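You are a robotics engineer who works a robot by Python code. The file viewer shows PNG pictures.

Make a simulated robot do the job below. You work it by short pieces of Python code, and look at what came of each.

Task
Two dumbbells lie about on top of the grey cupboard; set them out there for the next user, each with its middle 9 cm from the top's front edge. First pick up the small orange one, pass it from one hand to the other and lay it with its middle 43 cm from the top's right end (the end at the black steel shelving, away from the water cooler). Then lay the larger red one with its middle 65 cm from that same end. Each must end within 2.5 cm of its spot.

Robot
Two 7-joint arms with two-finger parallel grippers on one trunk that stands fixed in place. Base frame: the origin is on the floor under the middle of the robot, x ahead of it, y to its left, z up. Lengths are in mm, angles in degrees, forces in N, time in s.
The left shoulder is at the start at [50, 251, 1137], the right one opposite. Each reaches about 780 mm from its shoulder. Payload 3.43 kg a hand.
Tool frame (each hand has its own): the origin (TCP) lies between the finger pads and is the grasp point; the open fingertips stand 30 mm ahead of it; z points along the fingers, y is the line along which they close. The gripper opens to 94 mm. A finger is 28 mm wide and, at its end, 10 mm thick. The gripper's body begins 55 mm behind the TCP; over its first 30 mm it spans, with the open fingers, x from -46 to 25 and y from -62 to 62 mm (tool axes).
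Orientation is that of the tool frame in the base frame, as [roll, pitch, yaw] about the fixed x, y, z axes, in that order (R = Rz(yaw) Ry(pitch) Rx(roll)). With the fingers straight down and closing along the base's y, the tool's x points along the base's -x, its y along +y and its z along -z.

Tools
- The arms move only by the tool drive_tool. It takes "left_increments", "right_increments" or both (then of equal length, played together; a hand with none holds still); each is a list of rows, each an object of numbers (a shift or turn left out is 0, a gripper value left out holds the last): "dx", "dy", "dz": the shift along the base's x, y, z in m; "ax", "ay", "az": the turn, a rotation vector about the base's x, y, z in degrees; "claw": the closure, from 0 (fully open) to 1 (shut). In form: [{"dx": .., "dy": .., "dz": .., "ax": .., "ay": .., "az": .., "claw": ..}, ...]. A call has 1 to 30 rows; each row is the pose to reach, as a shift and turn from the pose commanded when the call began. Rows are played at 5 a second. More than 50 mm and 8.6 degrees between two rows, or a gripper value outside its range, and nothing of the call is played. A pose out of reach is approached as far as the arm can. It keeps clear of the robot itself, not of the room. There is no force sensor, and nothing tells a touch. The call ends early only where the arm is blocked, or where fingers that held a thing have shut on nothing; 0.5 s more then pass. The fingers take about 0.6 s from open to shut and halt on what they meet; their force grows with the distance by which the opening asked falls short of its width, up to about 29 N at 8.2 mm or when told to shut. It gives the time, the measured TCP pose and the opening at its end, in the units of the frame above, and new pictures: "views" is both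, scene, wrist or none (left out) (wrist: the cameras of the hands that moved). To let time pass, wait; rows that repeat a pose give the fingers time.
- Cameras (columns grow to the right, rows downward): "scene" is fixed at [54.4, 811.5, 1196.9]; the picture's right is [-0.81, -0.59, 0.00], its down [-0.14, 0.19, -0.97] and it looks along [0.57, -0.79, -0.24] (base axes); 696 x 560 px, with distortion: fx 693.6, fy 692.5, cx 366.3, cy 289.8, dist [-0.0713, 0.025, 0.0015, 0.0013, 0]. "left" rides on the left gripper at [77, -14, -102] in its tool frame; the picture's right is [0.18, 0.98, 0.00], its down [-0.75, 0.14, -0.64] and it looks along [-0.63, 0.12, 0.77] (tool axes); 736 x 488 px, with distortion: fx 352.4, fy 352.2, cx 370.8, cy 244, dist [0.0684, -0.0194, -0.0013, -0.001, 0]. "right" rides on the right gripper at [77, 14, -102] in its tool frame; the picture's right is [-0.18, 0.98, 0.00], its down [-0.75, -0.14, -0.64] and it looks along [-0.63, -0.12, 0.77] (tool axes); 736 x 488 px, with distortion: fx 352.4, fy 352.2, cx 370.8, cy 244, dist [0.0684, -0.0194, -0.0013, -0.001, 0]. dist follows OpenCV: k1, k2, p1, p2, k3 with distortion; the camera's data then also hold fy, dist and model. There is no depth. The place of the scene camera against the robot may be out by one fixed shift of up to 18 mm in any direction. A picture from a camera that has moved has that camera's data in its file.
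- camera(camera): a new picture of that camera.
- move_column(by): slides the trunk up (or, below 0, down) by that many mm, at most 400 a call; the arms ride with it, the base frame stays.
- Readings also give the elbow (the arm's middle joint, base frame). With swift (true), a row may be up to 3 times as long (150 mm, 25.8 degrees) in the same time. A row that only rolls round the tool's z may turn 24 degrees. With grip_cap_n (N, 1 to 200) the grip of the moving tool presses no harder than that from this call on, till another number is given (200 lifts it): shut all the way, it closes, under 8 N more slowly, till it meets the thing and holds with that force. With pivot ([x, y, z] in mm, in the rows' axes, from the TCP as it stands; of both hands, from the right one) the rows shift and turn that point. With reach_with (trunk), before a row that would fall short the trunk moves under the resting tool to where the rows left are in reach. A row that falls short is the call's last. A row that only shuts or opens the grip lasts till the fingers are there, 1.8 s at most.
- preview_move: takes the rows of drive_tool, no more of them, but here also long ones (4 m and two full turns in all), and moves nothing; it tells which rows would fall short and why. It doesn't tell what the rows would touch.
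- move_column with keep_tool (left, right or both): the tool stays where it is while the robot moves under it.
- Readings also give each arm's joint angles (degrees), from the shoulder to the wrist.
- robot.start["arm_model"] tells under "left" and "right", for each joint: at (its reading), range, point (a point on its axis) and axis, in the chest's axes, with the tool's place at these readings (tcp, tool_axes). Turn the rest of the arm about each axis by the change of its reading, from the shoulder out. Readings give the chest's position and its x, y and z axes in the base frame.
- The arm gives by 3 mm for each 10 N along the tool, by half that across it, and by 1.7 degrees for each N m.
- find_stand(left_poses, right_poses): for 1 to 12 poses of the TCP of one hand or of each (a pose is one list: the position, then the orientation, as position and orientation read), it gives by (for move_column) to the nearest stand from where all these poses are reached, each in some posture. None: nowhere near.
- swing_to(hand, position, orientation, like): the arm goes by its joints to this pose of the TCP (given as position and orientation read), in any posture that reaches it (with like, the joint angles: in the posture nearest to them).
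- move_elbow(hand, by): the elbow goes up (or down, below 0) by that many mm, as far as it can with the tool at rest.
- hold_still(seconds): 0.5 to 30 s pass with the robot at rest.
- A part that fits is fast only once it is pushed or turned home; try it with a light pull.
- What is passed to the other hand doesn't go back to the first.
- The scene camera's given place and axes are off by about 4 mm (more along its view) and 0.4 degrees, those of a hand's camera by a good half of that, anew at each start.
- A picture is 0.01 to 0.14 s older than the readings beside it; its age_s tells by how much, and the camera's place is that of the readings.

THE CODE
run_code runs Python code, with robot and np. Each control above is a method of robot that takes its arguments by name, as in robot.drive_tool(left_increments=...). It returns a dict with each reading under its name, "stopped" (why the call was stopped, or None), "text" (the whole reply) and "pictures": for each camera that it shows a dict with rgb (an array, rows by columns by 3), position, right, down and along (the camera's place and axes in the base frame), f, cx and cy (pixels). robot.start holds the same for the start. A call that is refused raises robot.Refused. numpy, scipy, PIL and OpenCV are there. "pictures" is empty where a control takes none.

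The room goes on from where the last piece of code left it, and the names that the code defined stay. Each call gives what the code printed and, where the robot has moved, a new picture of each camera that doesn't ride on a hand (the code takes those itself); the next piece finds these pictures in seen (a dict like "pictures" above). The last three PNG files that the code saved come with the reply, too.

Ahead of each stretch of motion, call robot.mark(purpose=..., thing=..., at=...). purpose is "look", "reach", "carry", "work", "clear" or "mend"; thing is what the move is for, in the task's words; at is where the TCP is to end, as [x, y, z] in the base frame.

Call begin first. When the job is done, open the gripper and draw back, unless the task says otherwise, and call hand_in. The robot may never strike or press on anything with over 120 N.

Request:
begin()

```text
The code runs in /workdir/runs/start0.
time_s: 0.0
left_position: [419.8, 367.2, 1062.3]
left_orientation: [-180.0, 0.0, 180.0]
left_grip_width: 93.9
left_joint angles: [-31.3, 126.4, 32.8, 100.3, 119.6, -81.2, 27.8]
left_elbow: [157.8, 484.7, 1286.5]
right_position: [340.6, 6.0, 1161.1]
right_orientation: [180.0, 0.0, 180.0]
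right_grip_width: 94.0
right_joint angles: [119.8, 8.2, -82.5, 89.8, -60.0, 100.6, -93.5]
right_elbow: [307.0, -277.2, 1286.8]
trunk travel left (down, up): [-352.0, 79.0]
chest position: [0.4, -0.0, 1136.6]
chest axes: [[1.0, 0.0004, 0.0], [-0.0004, 1.0, 0.0], [0.0, 0.0, 1.0]]
at 0 s; pictures: scene
```

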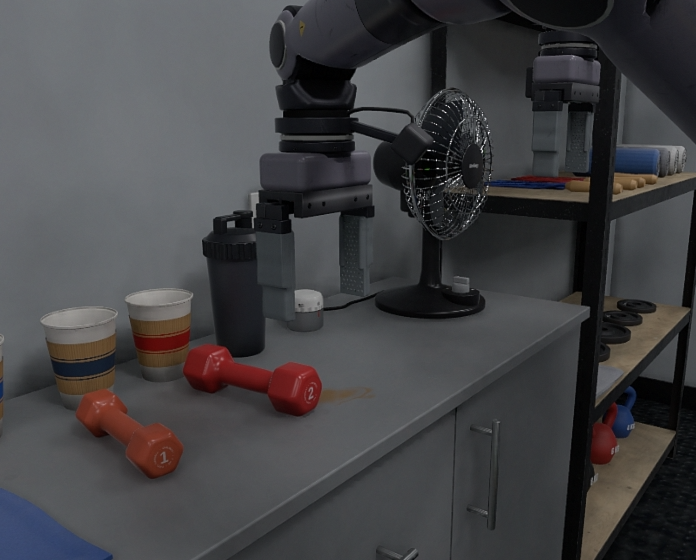

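```python
import pprint
from PIL import Image
pprint.pprint({k:v for k,v in robot.start.items() if k!='pictures'})
P0={}
for c in ['scene','left','right']:
    r=robot.camera(camera=c)
    p=r['pictures'][c]
    P0[c]=p
    print(c,{k:v for k,v in p.items() if k!='rgb'})
    im=Image.fromarray(p['rgb']); im.resize((im.width*2,im.height*2),Image.LANCZOS).save(f'{c}0.png')
```

```text
{'arm_model': {'left': {'at': [-31.25,
                               126.42,
                               32.8,
                               100.3,
                               119.59,
                               -81.2,
                               27.78],
                        'axis': [[0.0, -1.0, 0.0],
                                 [0.8549, 0.0, -0.5188],
                                 [-0.308, -0.8047, -0.5076],
                                 [0.1121, 0.4991, -0.8593],
                                 [-0.8744, 0.4603, 0.1532],
                                 [-0.4658, -0.8849, 0.0],
                                 [0.0002, -0.0001, 1.0]],
                        'point': [[50.0, 186.7, 0.0],
                                  [50.0, 251.1, 0.0],
                                  [77.5, 323.0, 45.3],
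                                  [160.6, 484.2, 149.8],
                                  [250.6, 456.4, 145.4],
                                  [421.9, 366.3, 115.4],
                                  [421.8, 366.3, 60.4]],
                        'range': [[-66.0, 170.0],
                                  [-23.0, 147.0],
                                  [-147.0, 147.0],
                                  [2.0, 144.0],
                                  [-164.0, 164.0],
                                  [-115.0, 115.0],
                                  [-172.0, 172.0]],
                        'slides': [False,
                                   False,
                                   False,
                                   False,
                                   False,
                                   False,
                                   False],
                        'tcp': [421.8, 366.3, -74.6],
                        'tool_axes': [[-1.0, -0.0004, 0.0002],
                                      [-0.0004, 1.0, 0.0001],
                                      [-0.0002, 0.0001, -1.0]]},
               'right': {'at': [119.83,
                                8.18,
                                -82.53,
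                                89.83,
                                -59.99,
                                100.56,
                                -93.52],
                         'axis': [[0.0, -1.0, 0.0],
                                  [0.4975, 0.0, -0.8675],
                                  [0.8587, -0.1424, 0.4924],
                                  [-0.5093, -0.1287, 0.8509],
                                  [0.0603, 0.981, 0.1845],
                                  [-0.9981, 0.0614, -0.0003],
                                  [0.0003, 0.0012, -1.0]],
                         'point': [[50.0, -186.7, 0.0],
                                   [50.0, -251.1, 0.0],
                                   [126.7, -263.8, 44.0],
                                   [306.7, -273.9, 150.2],
                                   [329.4, -186.4, 177.0],
                                   [341.2, 5.7, 213.2],
                                   [341.2, 5.8, 158.2]],
                         'range': [[-66.0, 170.0],
                                   [-23.0, 147.0],
                                   [-147.0, 147.0],
                                   [2.0, 144.0],
                                   [-164.0, 164.0],
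                                   [-115.0, 115.0],
                                   [-172.0, 172.0]],
                         'slides': [False,
                                    False,
                                    False,
                                    False,
                                    False,
                                    False,
                                    False],
                         'tcp': [341.3, 6.0, 23.2],
                         'tool_axes': [[-1.0, 0.0001, -0.0003],
                                       [0.0001, 1.0, 0.0012],
                                       [0.0003, 0.0012, -1.0]]}},
 'chest axes': [[1.0, 0.0004, 0.0], [-0.0004, 1.0, 0.0], [0.0, 0.0, 1.0]],
 'chest position': [0.4, -0.0, 1136.6],
 'left_elbow': [157.8, 484.7, 1286.5],
 'left_grip_width': 93.9,
 'left_joint angles': [-31.3, 126.4, 32.8, 100.3, 119.6, -81.2, 27.8],
 'left_orientation': [-180.0, 0.0, 180.0],
 'left_position': [419.8, 367.2, 1062.3],
 'right_elbow': [307.0, -277.2, 1286.8],
 'right_grip_width': 94.0,
 'right_joint angles': [119.8, 8.2, -82.5, 89.8, -60.0, 100.6, -93.5],
 'right_orientation': [180.0, 0.0, 180.0],
 'right_position': [340.6, 6.0, 1161.1],
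 'stopped': None,
 'text': 'time_s: 0.0\n'
         'left_position: [419.8, 367.2, 1062.3]\n'
         'left_orientation: [-180.0, 0.0, 180.0]\n'
         'left_grip_width: 93.9\n'
         'left_joint angles: [-31.3, 126.4, 32.8, 100.3, 119.6, -81.2, 27.8]\n'
         'left_elbow: [157.8, 484.7, 1286.5]\n'
         'right_position: [340.6, 6.0, 1161.1]\n'
         'right_orientation: [180.0, 0.0, 180.0]\n'
         'right_grip_width: 94.0\n'
         'right_joint angles: [119.8, 8.2, -82.5, 89.8, -60.0, 100.6, -93.5]\n'
         'right_elbow: [307.0, -277.2, 1286.8]\n'
         'trunk travel left (down, up): [-352.0, 79.0]\n'
         'chest position: [0.4, -0.0, 1136.6]\n'
         'chest axes: [[1.0, 0.0004, 0.0], [-0.0004, 1.0, 0.0], [0.0, 0.0, '
         '1.0]]',
 'time_s': 0.0,
 'trunk travel left (down, up)': [-352.0, 79.0]}
scene {'position': array([  54.4,  811.5, 1196.9]), 'right': array([-0.8106, -0.5856,  0.    ]), 'down': array([-0.1379,  0.1909, -0.9719]), 'along': array([ 0.5692, -0.7878, -0.2355]), 'f': 693.6, 'cx': 366.3, 'cy': 289.8, 'fy': 692.5, 'dist': array([-0.0713,  0.025 ,  0.0015,  0.0013,  0.    ]), 'model': 'radial', 'age_s': 0.026}
left {'position': array([ 346.1,  352.8, 1163.6]), 'right': array([-1.845e-01,  9.829e-01,  3.000e-04]), 'down': array([0.7538, 0.1412, 0.6418]), 'along': array([ 0.6307,  0.1186, -0.7669]), 'f': 352.4, 'cx': 370.8, 'cy': 244.0, 'fy': 352.2, 'dist': array([ 0.0684, -0.0194, -0.0013, -0.001 ,  0.    ]), 'model': 'radial', 'age_s': 0.053}
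right {'position': array([ 264.2,   20.1, 1262.9]), 'right': array([1.848e-01, 9.828e-01, 3.000e-04]), 'down': array([ 0.7531, -0.1418,  0.6424]), 'along': array([ 0.6314, -0.1185, -0.7663]), 'f': 352.4, 'cx': 370.8, 'cy': 244.0, 'fy': 352.2, 'dist': array([ 0.0684, -0.0194, -0.0013, -0.001 ,  0.    ]), 'model': 'radial', 'age_s': 0.027}
at 0 s; pictures: scene0.png, left0.png, right0.png
```

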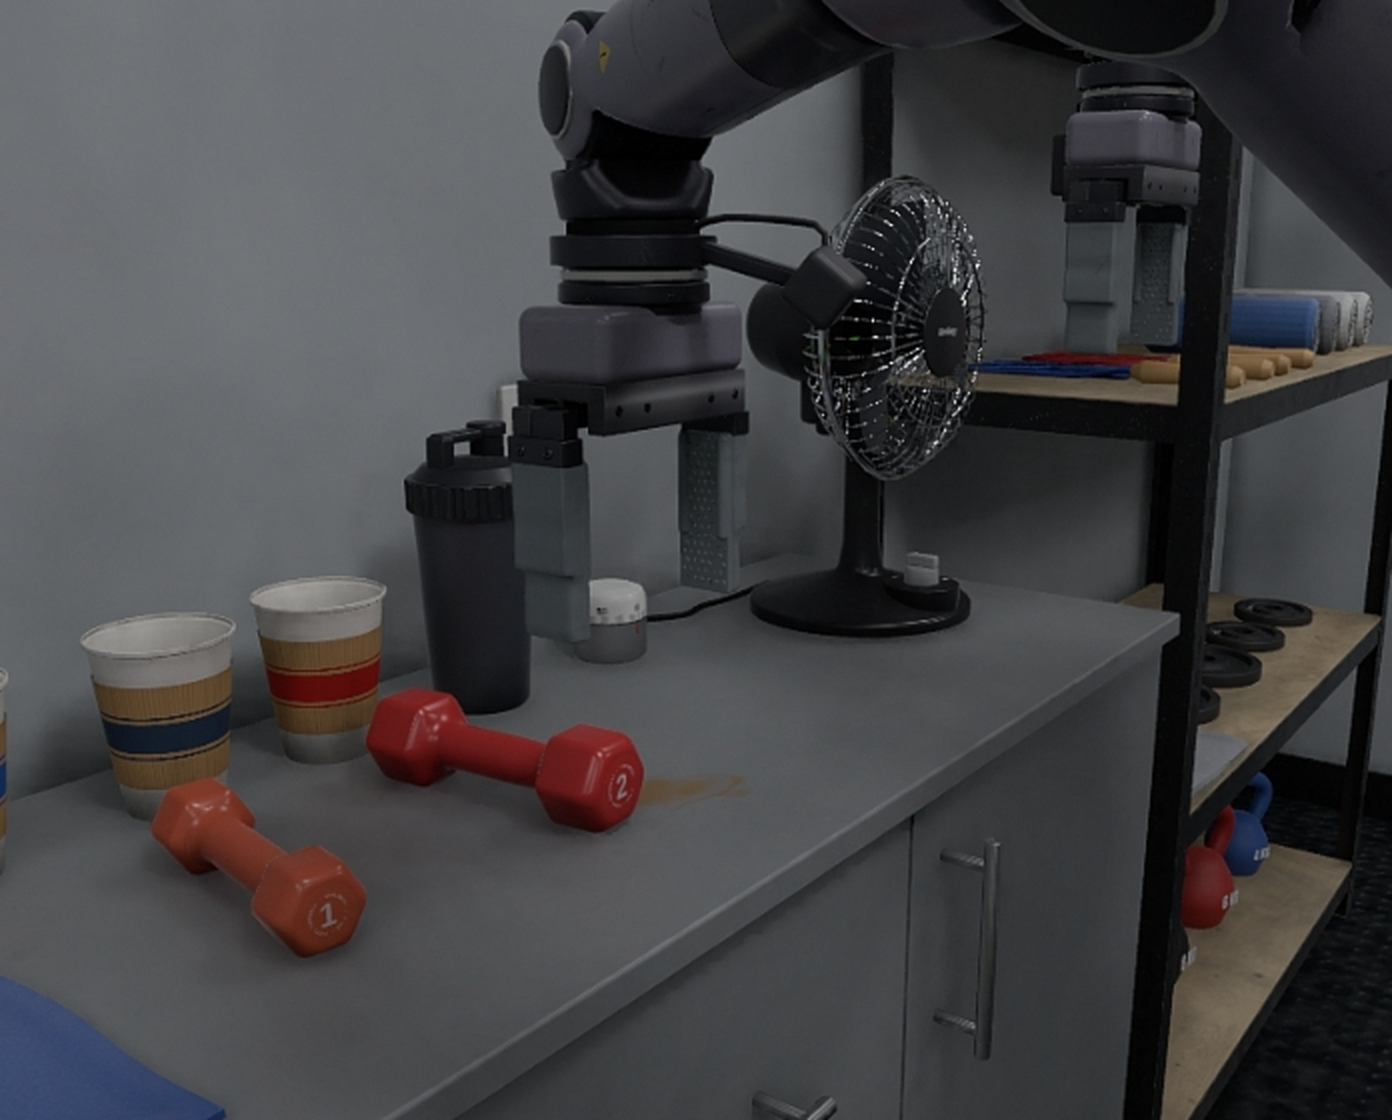

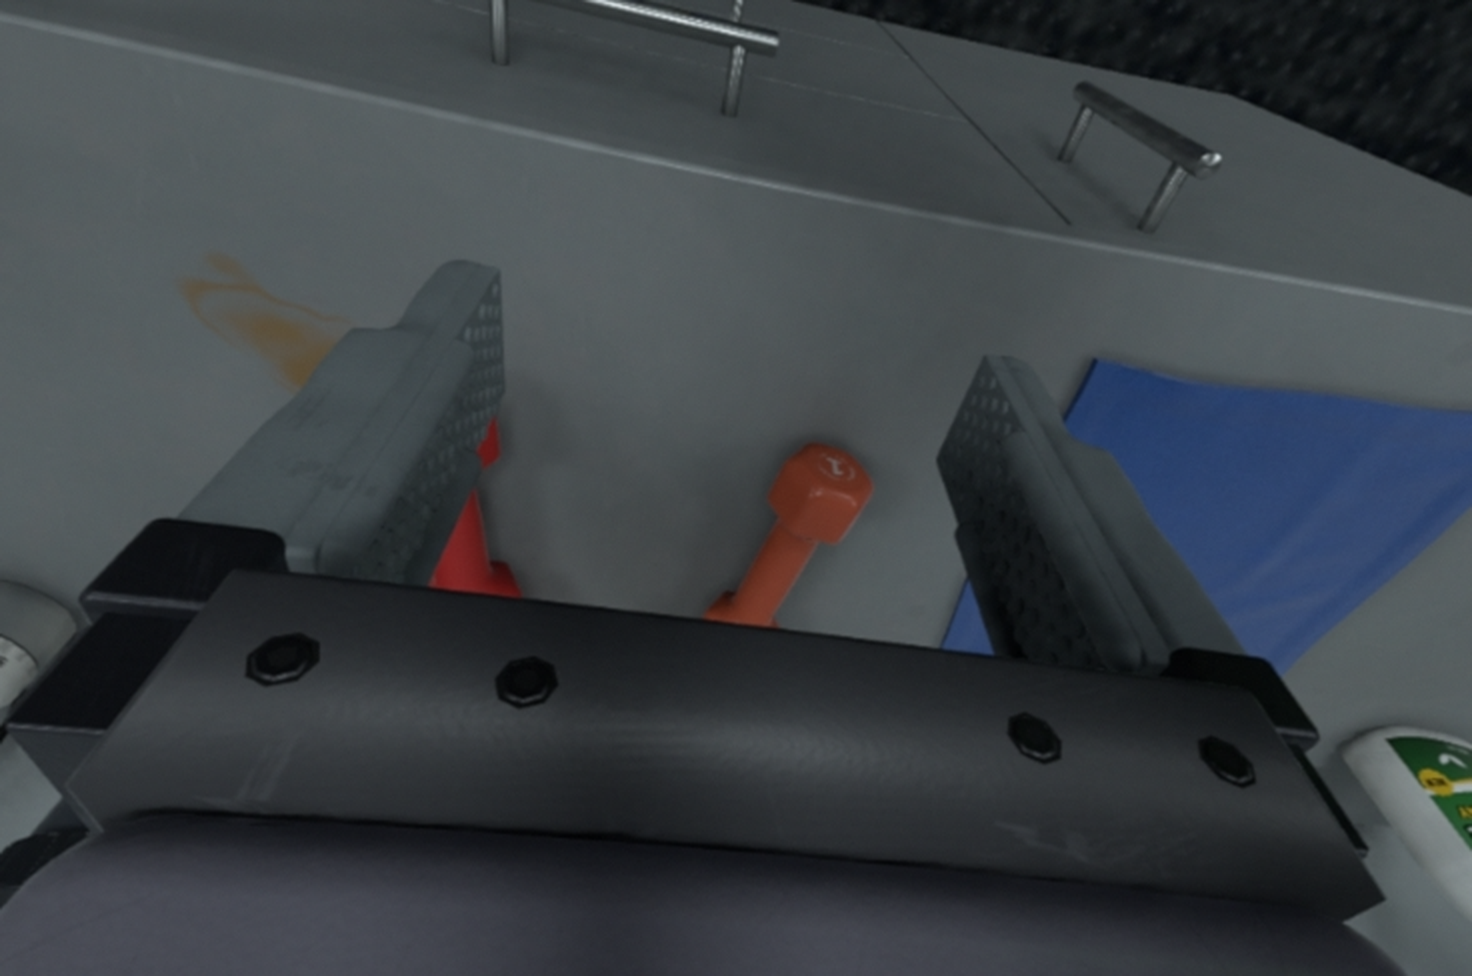

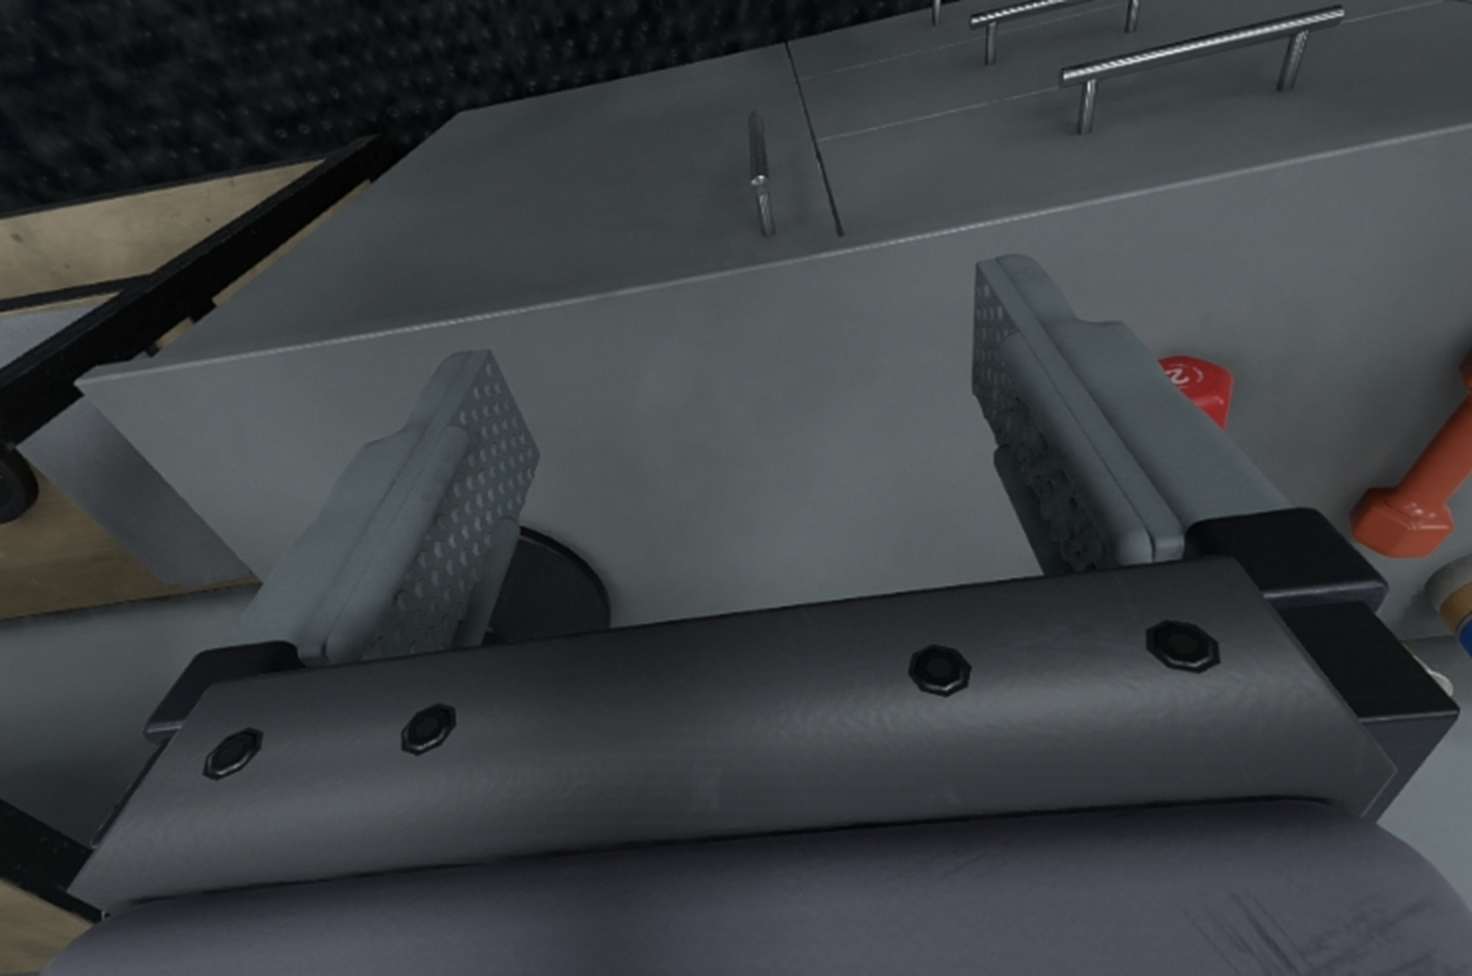

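```python
import cv2
from scipy.spatial.transform import Rotation as Rot
from scipy.optimize import least_squares
np.set_printoptions(precision=1,suppress=True)
def K(p): return np.array([[p['f'],0,p['cx']],[0,p.get('fy',p['f']),p['cy']],[0,0,1.]])
def Rc(p): return np.stack([p['right'],p['down'],p['along']],1)
def ray(p,u,v):
    n=cv2.undistortPointsIter(np.array([[[u,v]]],float),K(p),np.array(p['dist'],float),None,None,(3,100,1e-9))[0,0]
    d=Rc(p)@np.array([n[0],n[1],1.]); return np.array(p['position'],float),d/np.linalg.norm(d)
def proj(p,X):
    X=np.atleast_2d(np.array(X,float)); c=(X-p['position'])@Rc(p)
    return cv2.projectPoints(c,np.zeros(3),np.zeros(3),K(p),np.array(p['dist'],float))[0][:,0]
def onz(p,u,v,z):
    o,d=ray(p,u,v); return o+d*(z-o[2])/d[2]
def tri(*obs):
    A=np.zeros((3,3));b=np.zeros(3);rs=[ray(*o) for o in obs]
    for o,d in rs:
        M=np.eye(3)-np.outer(d,d);A+=M;b+=M@o
    X=np.linalg.solve(A,b)
    return X,[round(float(np.linalg.norm(np.cross(X-o,d))),1) for o,d in rs]
def crop(p,box,name,s=6,grid=10,pts=None,gain=1.0):
    from PIL import ImageDraw
    a=np.clip(p['rgb'].astype(float)*gain,0,255).astype(np.uint8)
    im=Image.fromarray(a).crop(box); im=im.resize((im.width*s,im.height*s),Image.BICUBIC)
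    d=ImageDraw.Draw(im)
    for x in range((box[0]//grid+1)*grid,box[2],grid):
        X=(x-box[0]+.5)*s; d.line([X,0,X,8],fill='yellow'); d.text((X-8,10),str(x),fill='yellow')
    for y in range((box[1]//grid+1)*grid,box[3],grid):
        Y=(y-box[1]+.5)*s; d.line([0,Y,8,Y],fill='yellow'); d.text((10,Y-5),str(y),fill='yellow')
    if pts is not None:
        for u,v in pts:
            X=(u-box[0]+.5)*s;Y=(v-box[1]+.5)*s; d.ellipse([X-1.5,Y-1.5,X+1.5,Y+1.5],fill='lime')
    im.save(name)
S,L,R=P0['scene'],P0['left'],P0['right']
h=lambda u,v:(u/2-.25,v/2-.25)
print('corner',tri((S,*h(1178,615)),(R,*h(75,382))))
print('towel',tri((S,*h(224,1108)),(L,*h(1096,359))))
print('or label',tri((S,*h(328,914)),(L,*h(836,466))))
print('red label',tri((S,*h(622,787)),(R,*h(1178,376))))
print('stain',tri((S,*h(748,776)),(L,*h(183,283))))
print('handle',tri((S,*h(993,842)),(R,*h(758,181))))
crop(S,(60,330,340,490),'a.png',5,gain=1.5)
crop(L,(320,200,480,330),'b.png',8,gain=1.5)
crop(R,(560,150,736,300),'c.png',8,gain=1.5)
```

```text
corner (array([ 437.8, -438.5,  862.5]), [7.6, 7.6])
towel (array([484.2, 548.3, 870.7]), [4.3, 4.3])
or label (array([554.5, 440.9, 888.1]), [4.1, 4.1])
red label (array([542. , 239.4, 888. ]), [5.7, 5.7])
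stain (array([518.7, 149.4, 875.2]), [2.1, 2.1])
handle (array([410. ,   7. , 803.8]), [8.7, 8.7])
at 0 s; pictures: a.png, b.png, c.png
```

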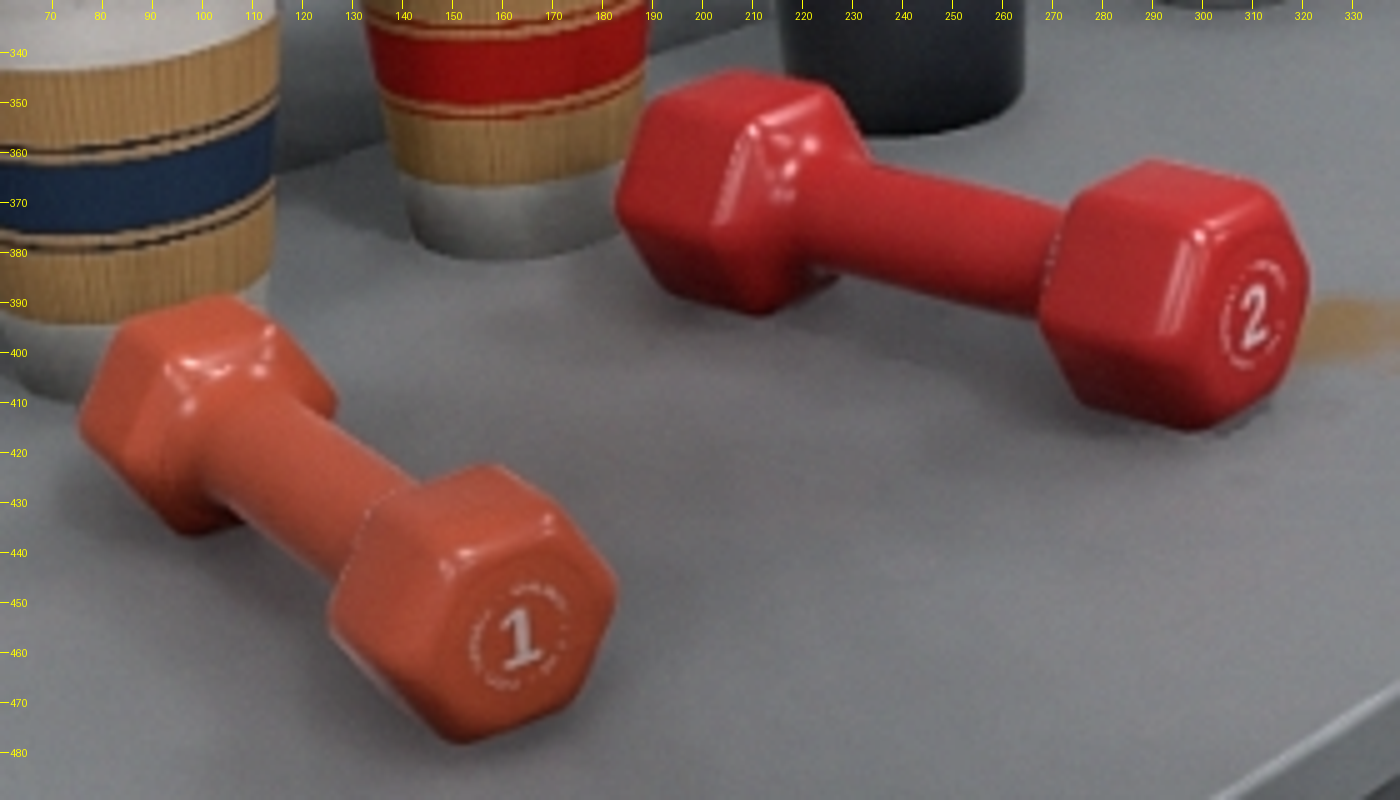

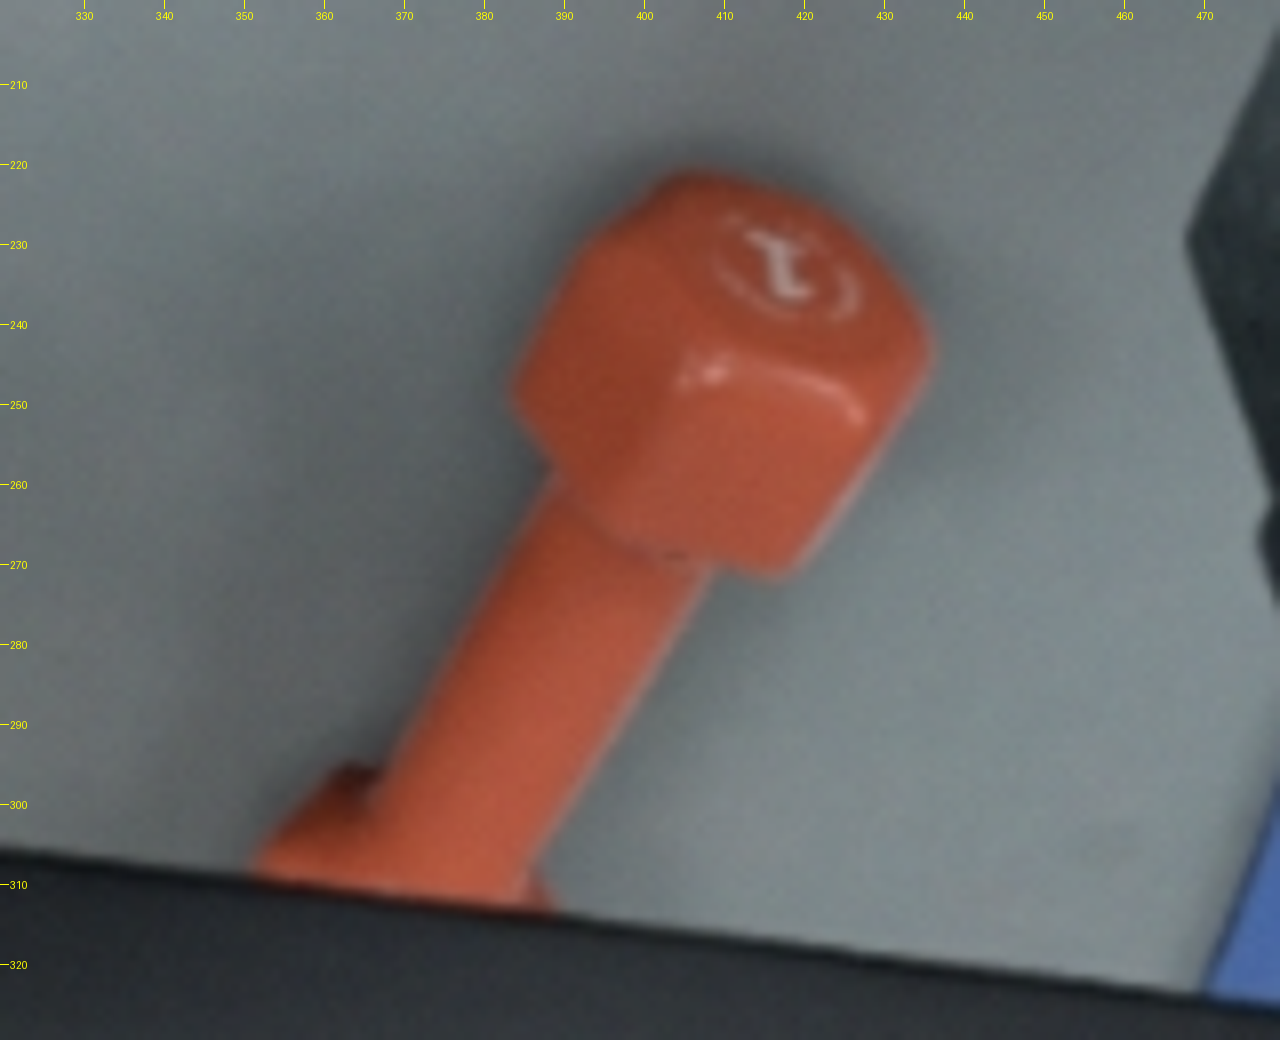

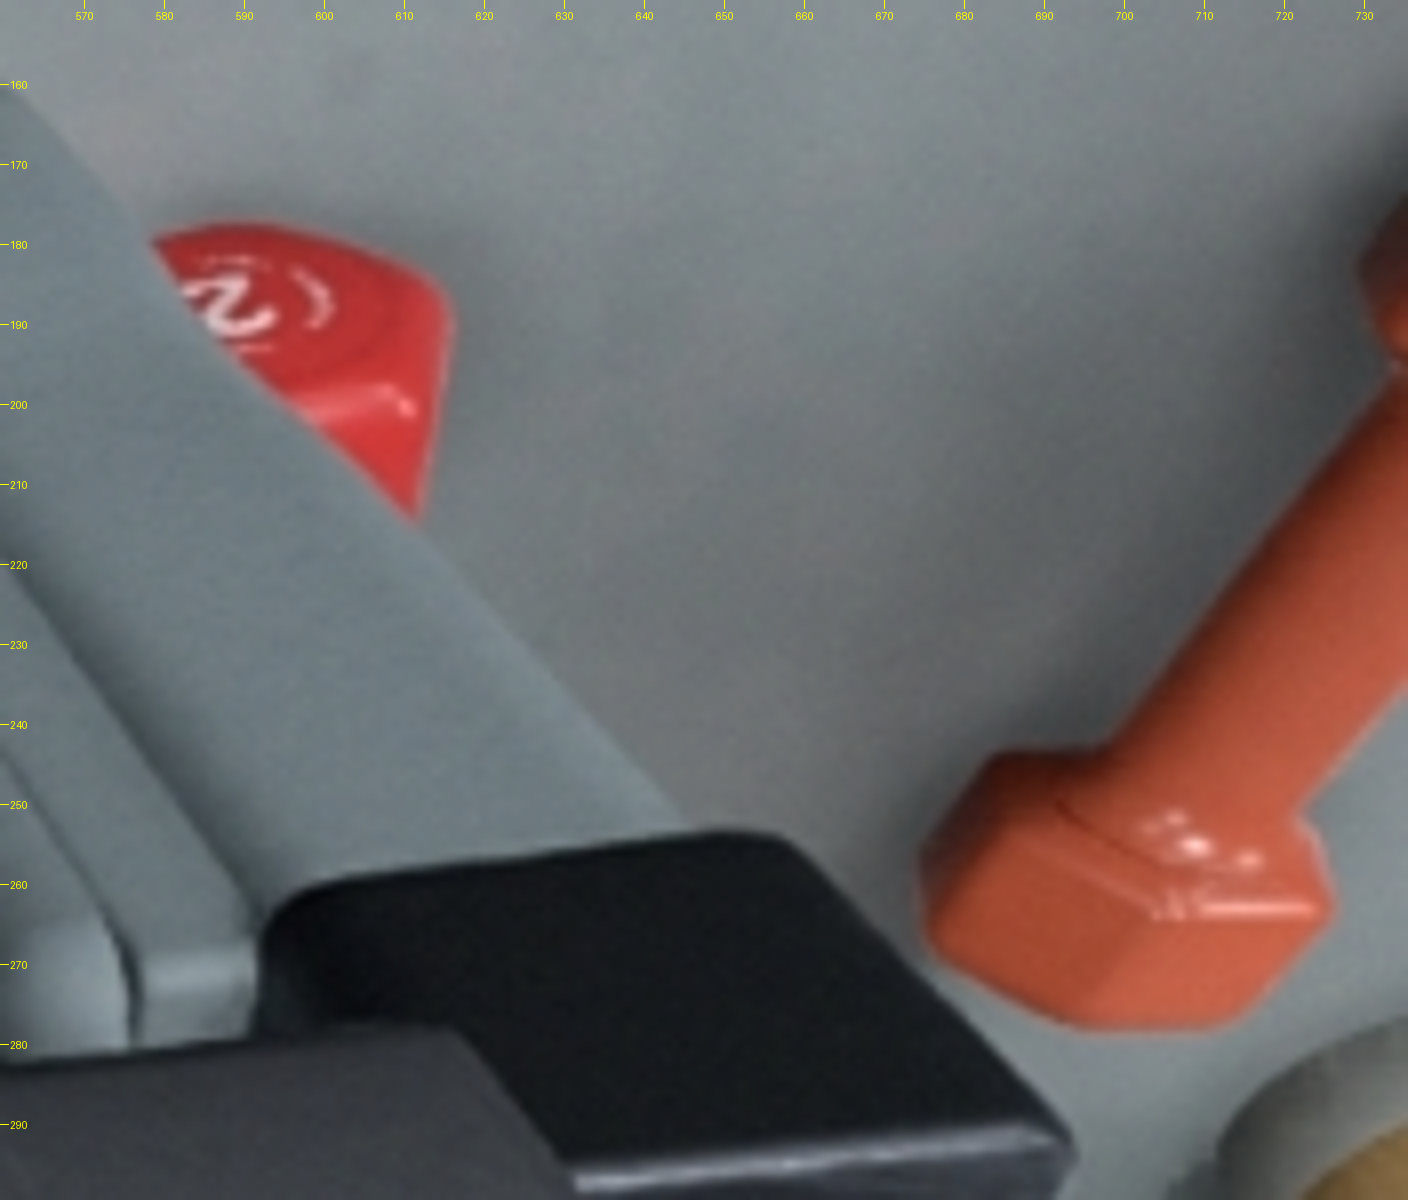

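```python
crop(S,(245,220,385,330),'a.png',9,gain=1.8)
crop(S,(515,90,615,190),'b.png',10,gain=1.8)
crop(S,(360,280,620,560),'c.png',4,gain=1.8)
```

```text
at 0 s; pictures: a.png, b.png, c.png
```

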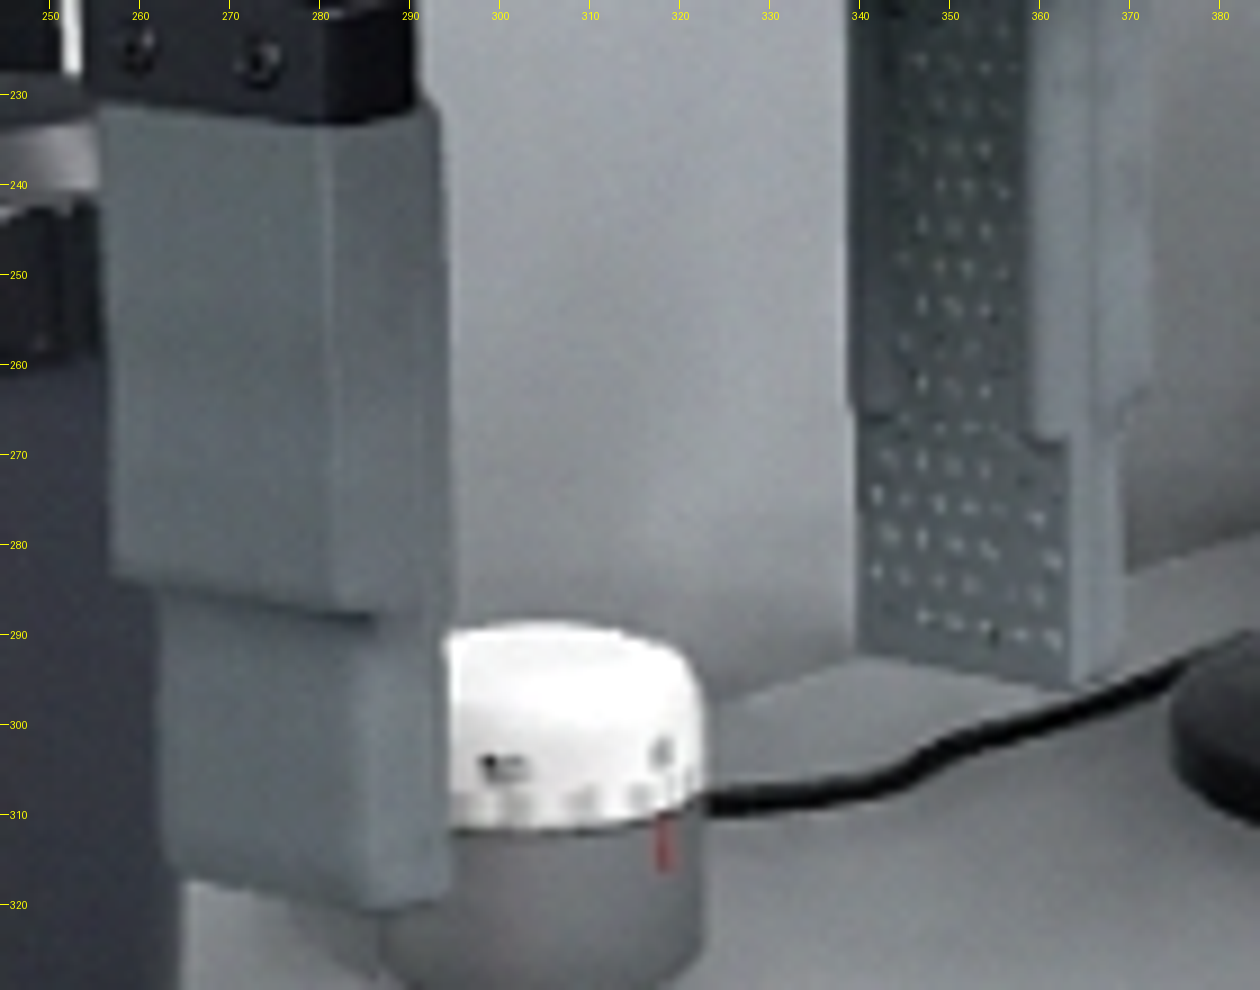

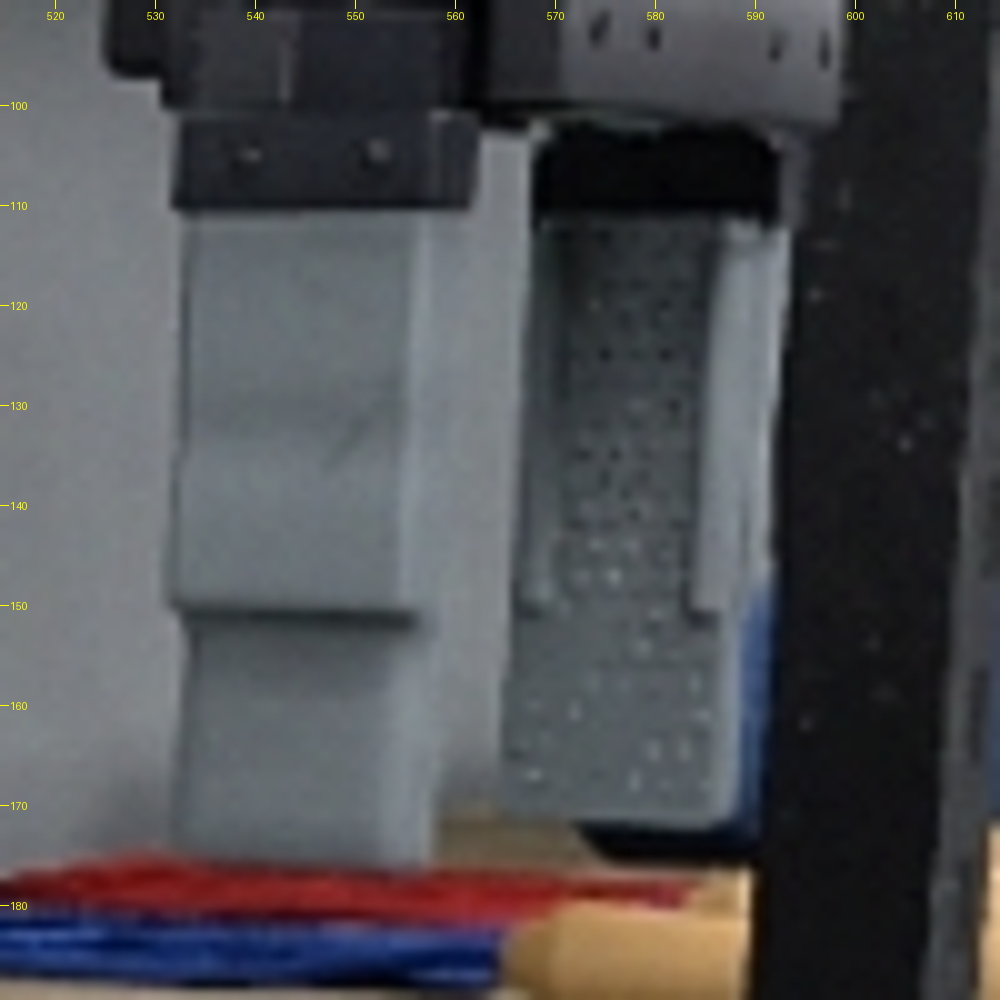

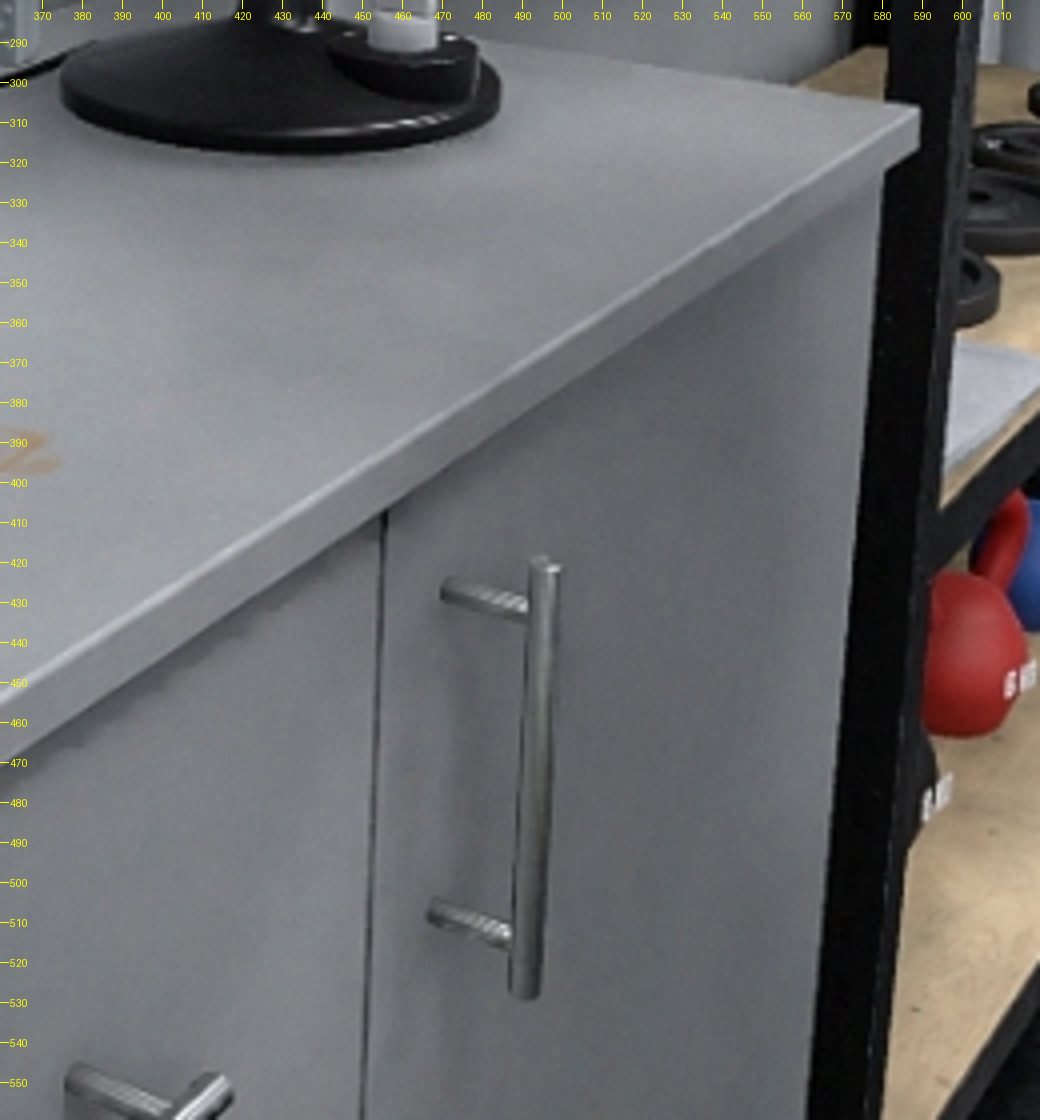

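```python
crop(L,(220,0,420,100),'a.png',7,gain=1.6)
crop(R,(500,0,700,100),'b.png',7,gain=1.6)
crop(R,(20,150,170,310),'c.png',7,gain=1.6)
```

```text
at 0 s; pictures: a.png, b.png, c.png
```

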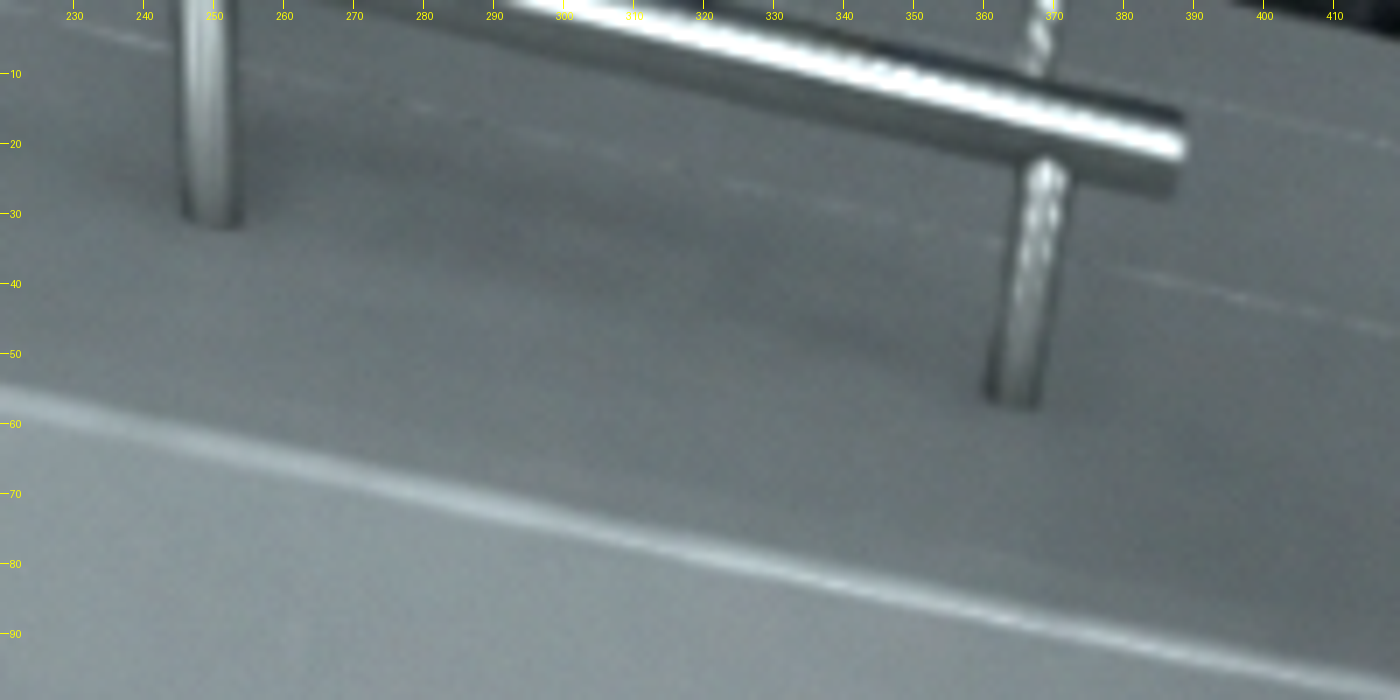

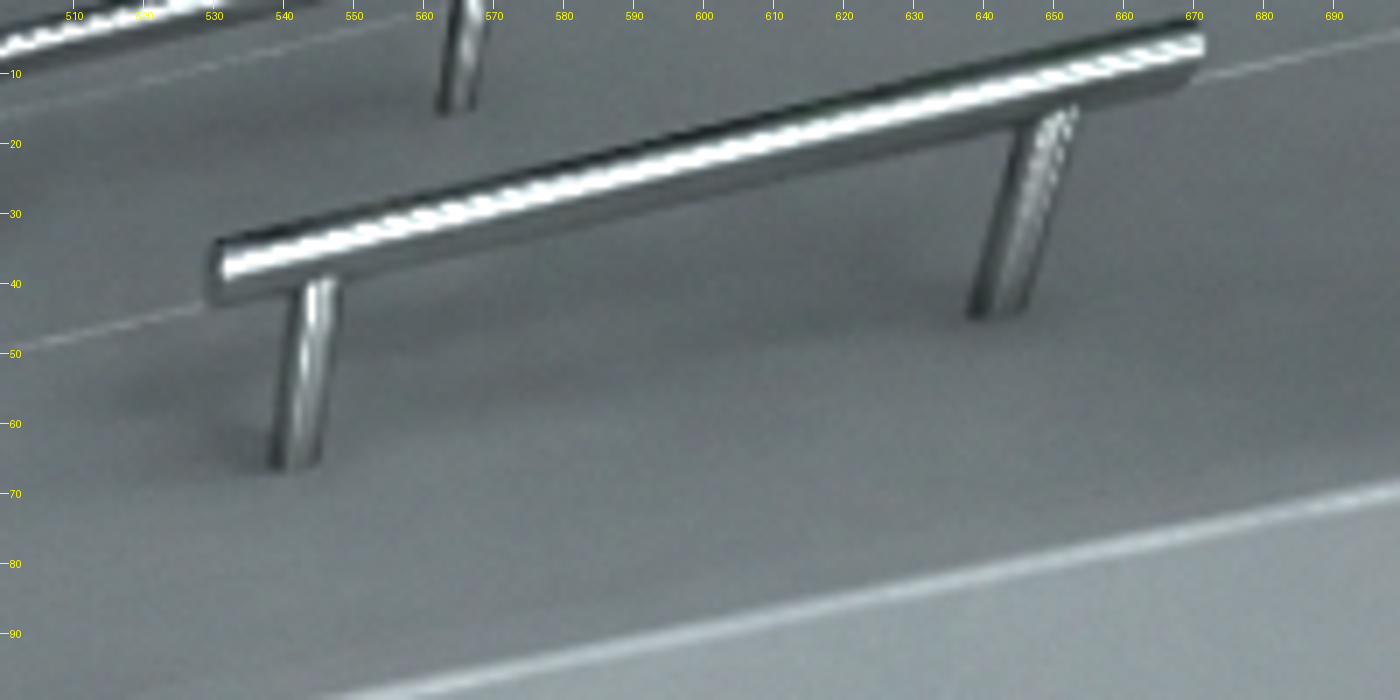

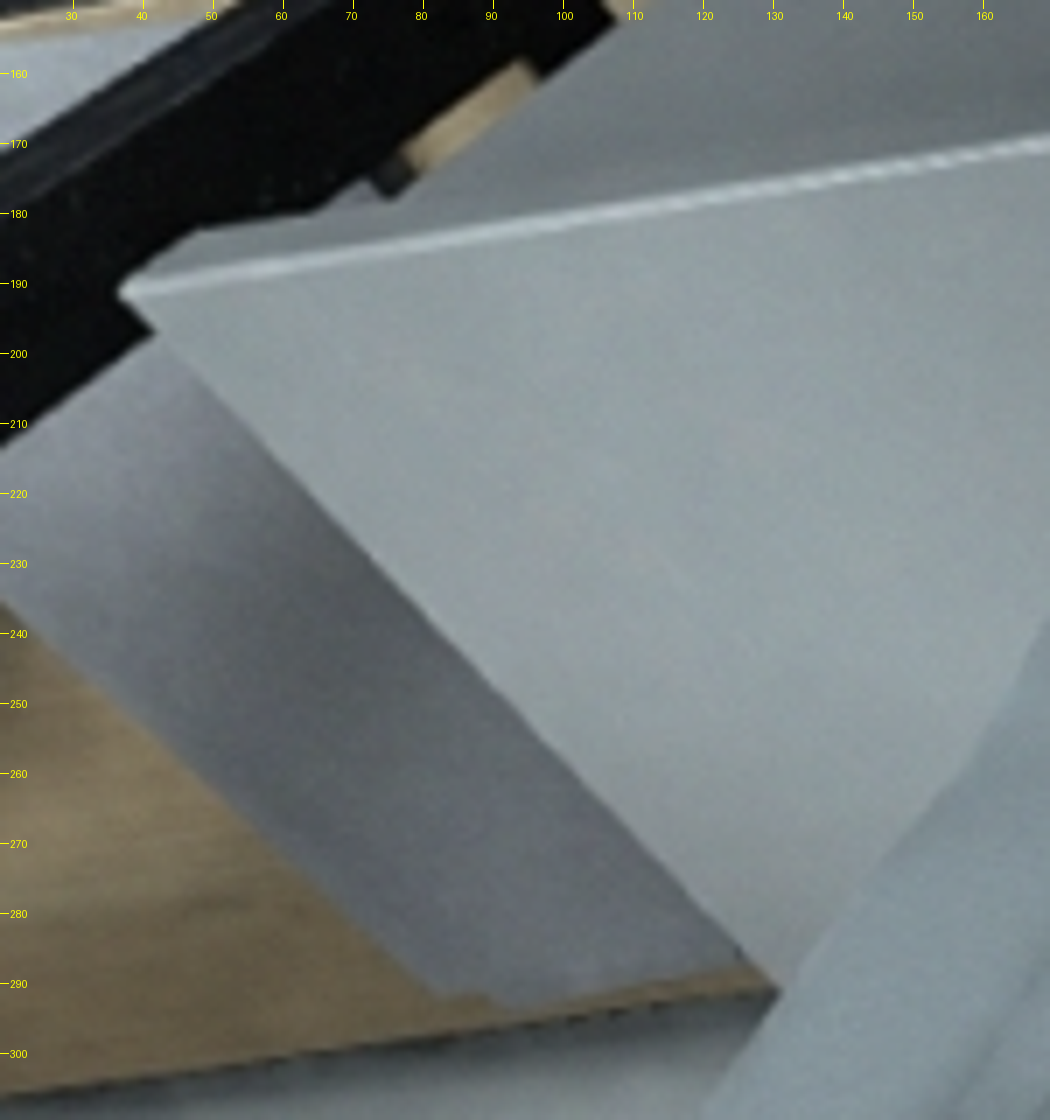

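```python
def Tm(pos,ori):
    T=np.eye(4);T[:3,:3]=Rot.from_euler('xyz',ori,degrees=True).as_matrix();T[:3,3]=pos;return T
def ap(T,X): return np.array(X,float)@T[:3,:3].T+T[:3,3]
st=robot.start
TL0=Tm(st['left_position'],st['left_orientation']);TR0=Tm(st['right_position'],st['right_orientation'])
def ridge(p,a,b,n=14,w=7):
    from scipy.ndimage import gaussian_filter
    g=gaussian_filter(p['rgb'].astype(float).mean(2),0.8);out=[]
    for t in np.linspace(0,1,n):
        u=int(round(a[0]+t*(b[0]-a[0])));v=int(round(a[1]+t*(b[1]-a[1])))
        col=g[max(v-w,0):v+w+1,u];i=int(np.argmax(col))
        if 0<i<len(col)-1:
            d=.5*(col[i-1]-col[i+1])/(col[i-1]-2*col[i]+col[i+1]);out.append((u,max(v-w,0)+i+d))
    return out
edge={'L':ridge(L,(10,11),(360,86),8)+ridge(L,(380,91),(725,154),8),
      'R':ridge(R,(45,190),(400,129),8)+ridge(R,(430,123),(725,64),8),
      'S':ridge(S,(200,553),(580,312),14)}
cams={'S':S,'L':L,'R':R}
known=[('S',ap(TL0,[14,-47,30]),(363.3,296)),('S',ap(TL0,[-14,-47,30]),(340,292)),('S',ap(TL0,[14,47,30]),(294.5,319)),
('S',ap(TR0,[14,-47,30]),(586,171.7)),('S',ap(TR0,[-14,-47,30]),(564.5,171.3)),('S',ap(TR0,[14,47,30]),(558,176)),
('L',ap(TL0,[14,-47,30]),h(500,268)),('L',ap(TL0,[-14,-47,30]),h(505,390)),('L',ap(TL0,[14,47,30]),h(984,355)),('L',ap(TL0,[-14,47,30]),h(937,460)),
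('R',ap(TR0,[14,-47,30]),h(489,350)),('R',ap(TR0,[-14,-47,30]),h(540,457)),('R',ap(TR0,[14,47,30]),h(976,264)),('R',ap(TR0,[-14,47,30]),h(972,390))]
for c,X,uv in known: print(c,proj(cams[c],X)[0],uv)
pts={'corner':{'S':(589.3,306.8),'R':(36.5,191.2)},
'towel':{'S':h(224,1108),'L':h(1096,359)},
'olab':{'S':(163.5,457),'L':(417.5,232.8)},
'rlab':{'S':(310.5,392.5),'R':(588.5,187.5)},
'hv':{'S':(495.8,420.5),'R':h(758,181)},
'p1':{'S':(377.5,549),'L':(249.8,30.5),'R':(541.5,65)},
'p2':{'L':(364.2,56.5),'R':(642,43.3)},
'he':{'L':(388.2,21.5),'R':(670.3,6.5)},
'he1':{'S':(413.5,551),'R':(530.3,38.3)}}
def adj(p,d):
    q=dict(p);M=Rot.from_rotvec(d[3:],degrees=True).as_matrix()
    q['position']=p['position']+d[:3]
    for k in('right','down','along'):q[k]=M@p[k]
    return q
names=list(pts)
X0=[tri(*[(cams[c],*uv) for c,uv in pts[n].items()])[0] for n in names]
def res(x):
    cs={'S':adj(S,x[0:6]),'L':adj(L,x[6:12]),'R':adj(R,x[12:18])}
    ex,ang,zt=x[18:21];Xs=x[21:].reshape(-1,3);r=[]
    r+=list(x[0:3]/10)+list(x[3:6]/.3)+list(x[6:9]/1.5)+list(x[9:12]/.2)+list(x[12:15]/1.5)+list(x[15:18]/.2)
    for c,X,uv in known: r+=list((proj(cs[c],X)[0]-uv)/(1.5 if c=='S' else 3))
    for n,X in zip(names,Xs):
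        for c,uv in pts[n].items(): r+=list((proj(cs[c],X)[0]-uv)/.8)
    e=np.array([-np.sin(np.radians(ang)),np.cos(np.radians(ang)),0]);E=np.array([ex,0,zt]);nn=np.array([e[1],-e[0],0])
    for c in edge:
        for uv in edge[c]:
            o,d=ray(cs[c],*uv);n=np.cross(E-o,e);n/=np.linalg.norm(n);r.append(d@n*cs[c]['f']/.8)
    r+=[(Xs[0][2]-zt)/1,(Xs[0]-E)@nn/1,(Xs[1][2]-zt-4)/2]
    for c,uv in [('R',(130.5,290.8)),('R',(76,232.5)),('S',(558,301)),('S',(485,289.5))]:
        o,d=ray(cs[c],*uv);n=np.cross(Xs[0]-o,nn);n/=np.linalg.norm(n);r.append(d@n*cs[c]['f']/1)
    return np.array(r)
sol=least_squares(res,np.r_[np.zeros(18),435,0,865,np.ravel(X0)],loss='soft_l1')
x=sol.x;np.set_printoptions(precision=2)
sd=np.sqrt(np.diag(np.linalg.inv(sol.jac.T@sol.jac)))
print(x[:18].reshape(3,6));print('edge',x[18:21],sd[18:24])
for n,X in zip(names,x[21:].reshape(-1,3)):print(n,X)
print(res(x))
S1,L1,R1=adj(S,x[0:6]),adj(L,x[6:12]),adj(R,x[12:18]);xBA=x.copy()
```

```text
S [369.5 309.4] (363.3, 296)
S [344.9 304.8] (340, 292)
S [300.8 334.5] (294.5, 319)
S [593.9 178.8] (586, 171.7)
S [571.7 177.6] (564.5, 171.3)
S [566.8 183.9] (558, 176)
L [256.1 127.3] (249.75, 133.75)
L [257.9 190.8] (252.25, 194.75)
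L [491.3 169.2] (491.75, 177.25)
L [466.5 223.4] (468.25, 229.75)
R [253.6 174. ] (244.25, 174.75)
R [277.8 227. ] (269.75, 228.25)
R [485.3 133.2] (487.75, 131.75)
R [483.6 195. ] (485.75, 194.75)
[[-15.5   11.46  -3.58   0.12   0.4    0.08]
 [ -0.44   0.56  -3.59  -0.08   0.04   0.17]
 [  1.9    0.64  -3.43   0.04  -0.01   0.02]]
edge [436.96   0.13 847.95] [1.21 0.12 1.87 2.04 4.65 2.1 ]
corner [ 437.63 -453.27  847.85]
towel [484.8  553.67 854.31]
olab [557.89 442.77 871.83]
rlab [541.33 240.3  877.37]
hv [407.12   5.44 790.33]
p1 [445.48 235.68 700.19]
p2 [445.49 364.35 699.88]
he [407.15 384.07 703.26]
he1 [407.73 215.74 701.8 ]
[-1.55  1.15 -0.36  0.39  1.34  0.26 -0.29  0.37 -2.4  -0.39  0.22  0.83
  1.27  0.43 -2.29  0.18 -0.04  0.12 -0.06  0.32 -0.39  0.03  0.77  0.25
 -0.22 -0.02 -0.3  -0.54  0.19  0.11  0.82 -0.59  0.68  0.39 -0.05 -0.75
 -0.66 -0.13  1.16 -0.18  1.13  0.08 -0.69  0.22 -0.64  0.36 -0.37 -0.47
 -0.11  0.21  0.23  0.44 -0.06  0.38 -0.22 -0.17 -0.08 -0.29 -0.32 -0.31
 -0.17 -0.45  1.6   0.34  0.41  0.94  0.03  0.13 -0.08 -0.16  0.17  0.33
  0.06 -0.15  0.01  0.19 -0.03  0.06 -0.   -0.07  0.23  0.1   0.13  0.25
  0.07 -0.16 -0.21 -0.2  -0.21 -0.15  0.13 -0.01 -0.01  0.04 -0.02 -0.06
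  0.04  0.02  0.17  0.28 -0.06 -0.06  0.17  0.02  0.16  0.15  0.16  0.46
  0.22  0.2   0.08 -0.    0.1   0.05  0.05  0.02 -0.13 -0.1  -0.19 -0.08
 -0.19 -0.02 -0.12 -0.31 -0.13  0.27  0.07  0.22 -0.07  0.09 -0.1  -0.38
  1.18  0.24 -0.13  0.42  0.25]
at 0 s; pictures: none, as the robot has not moved
```

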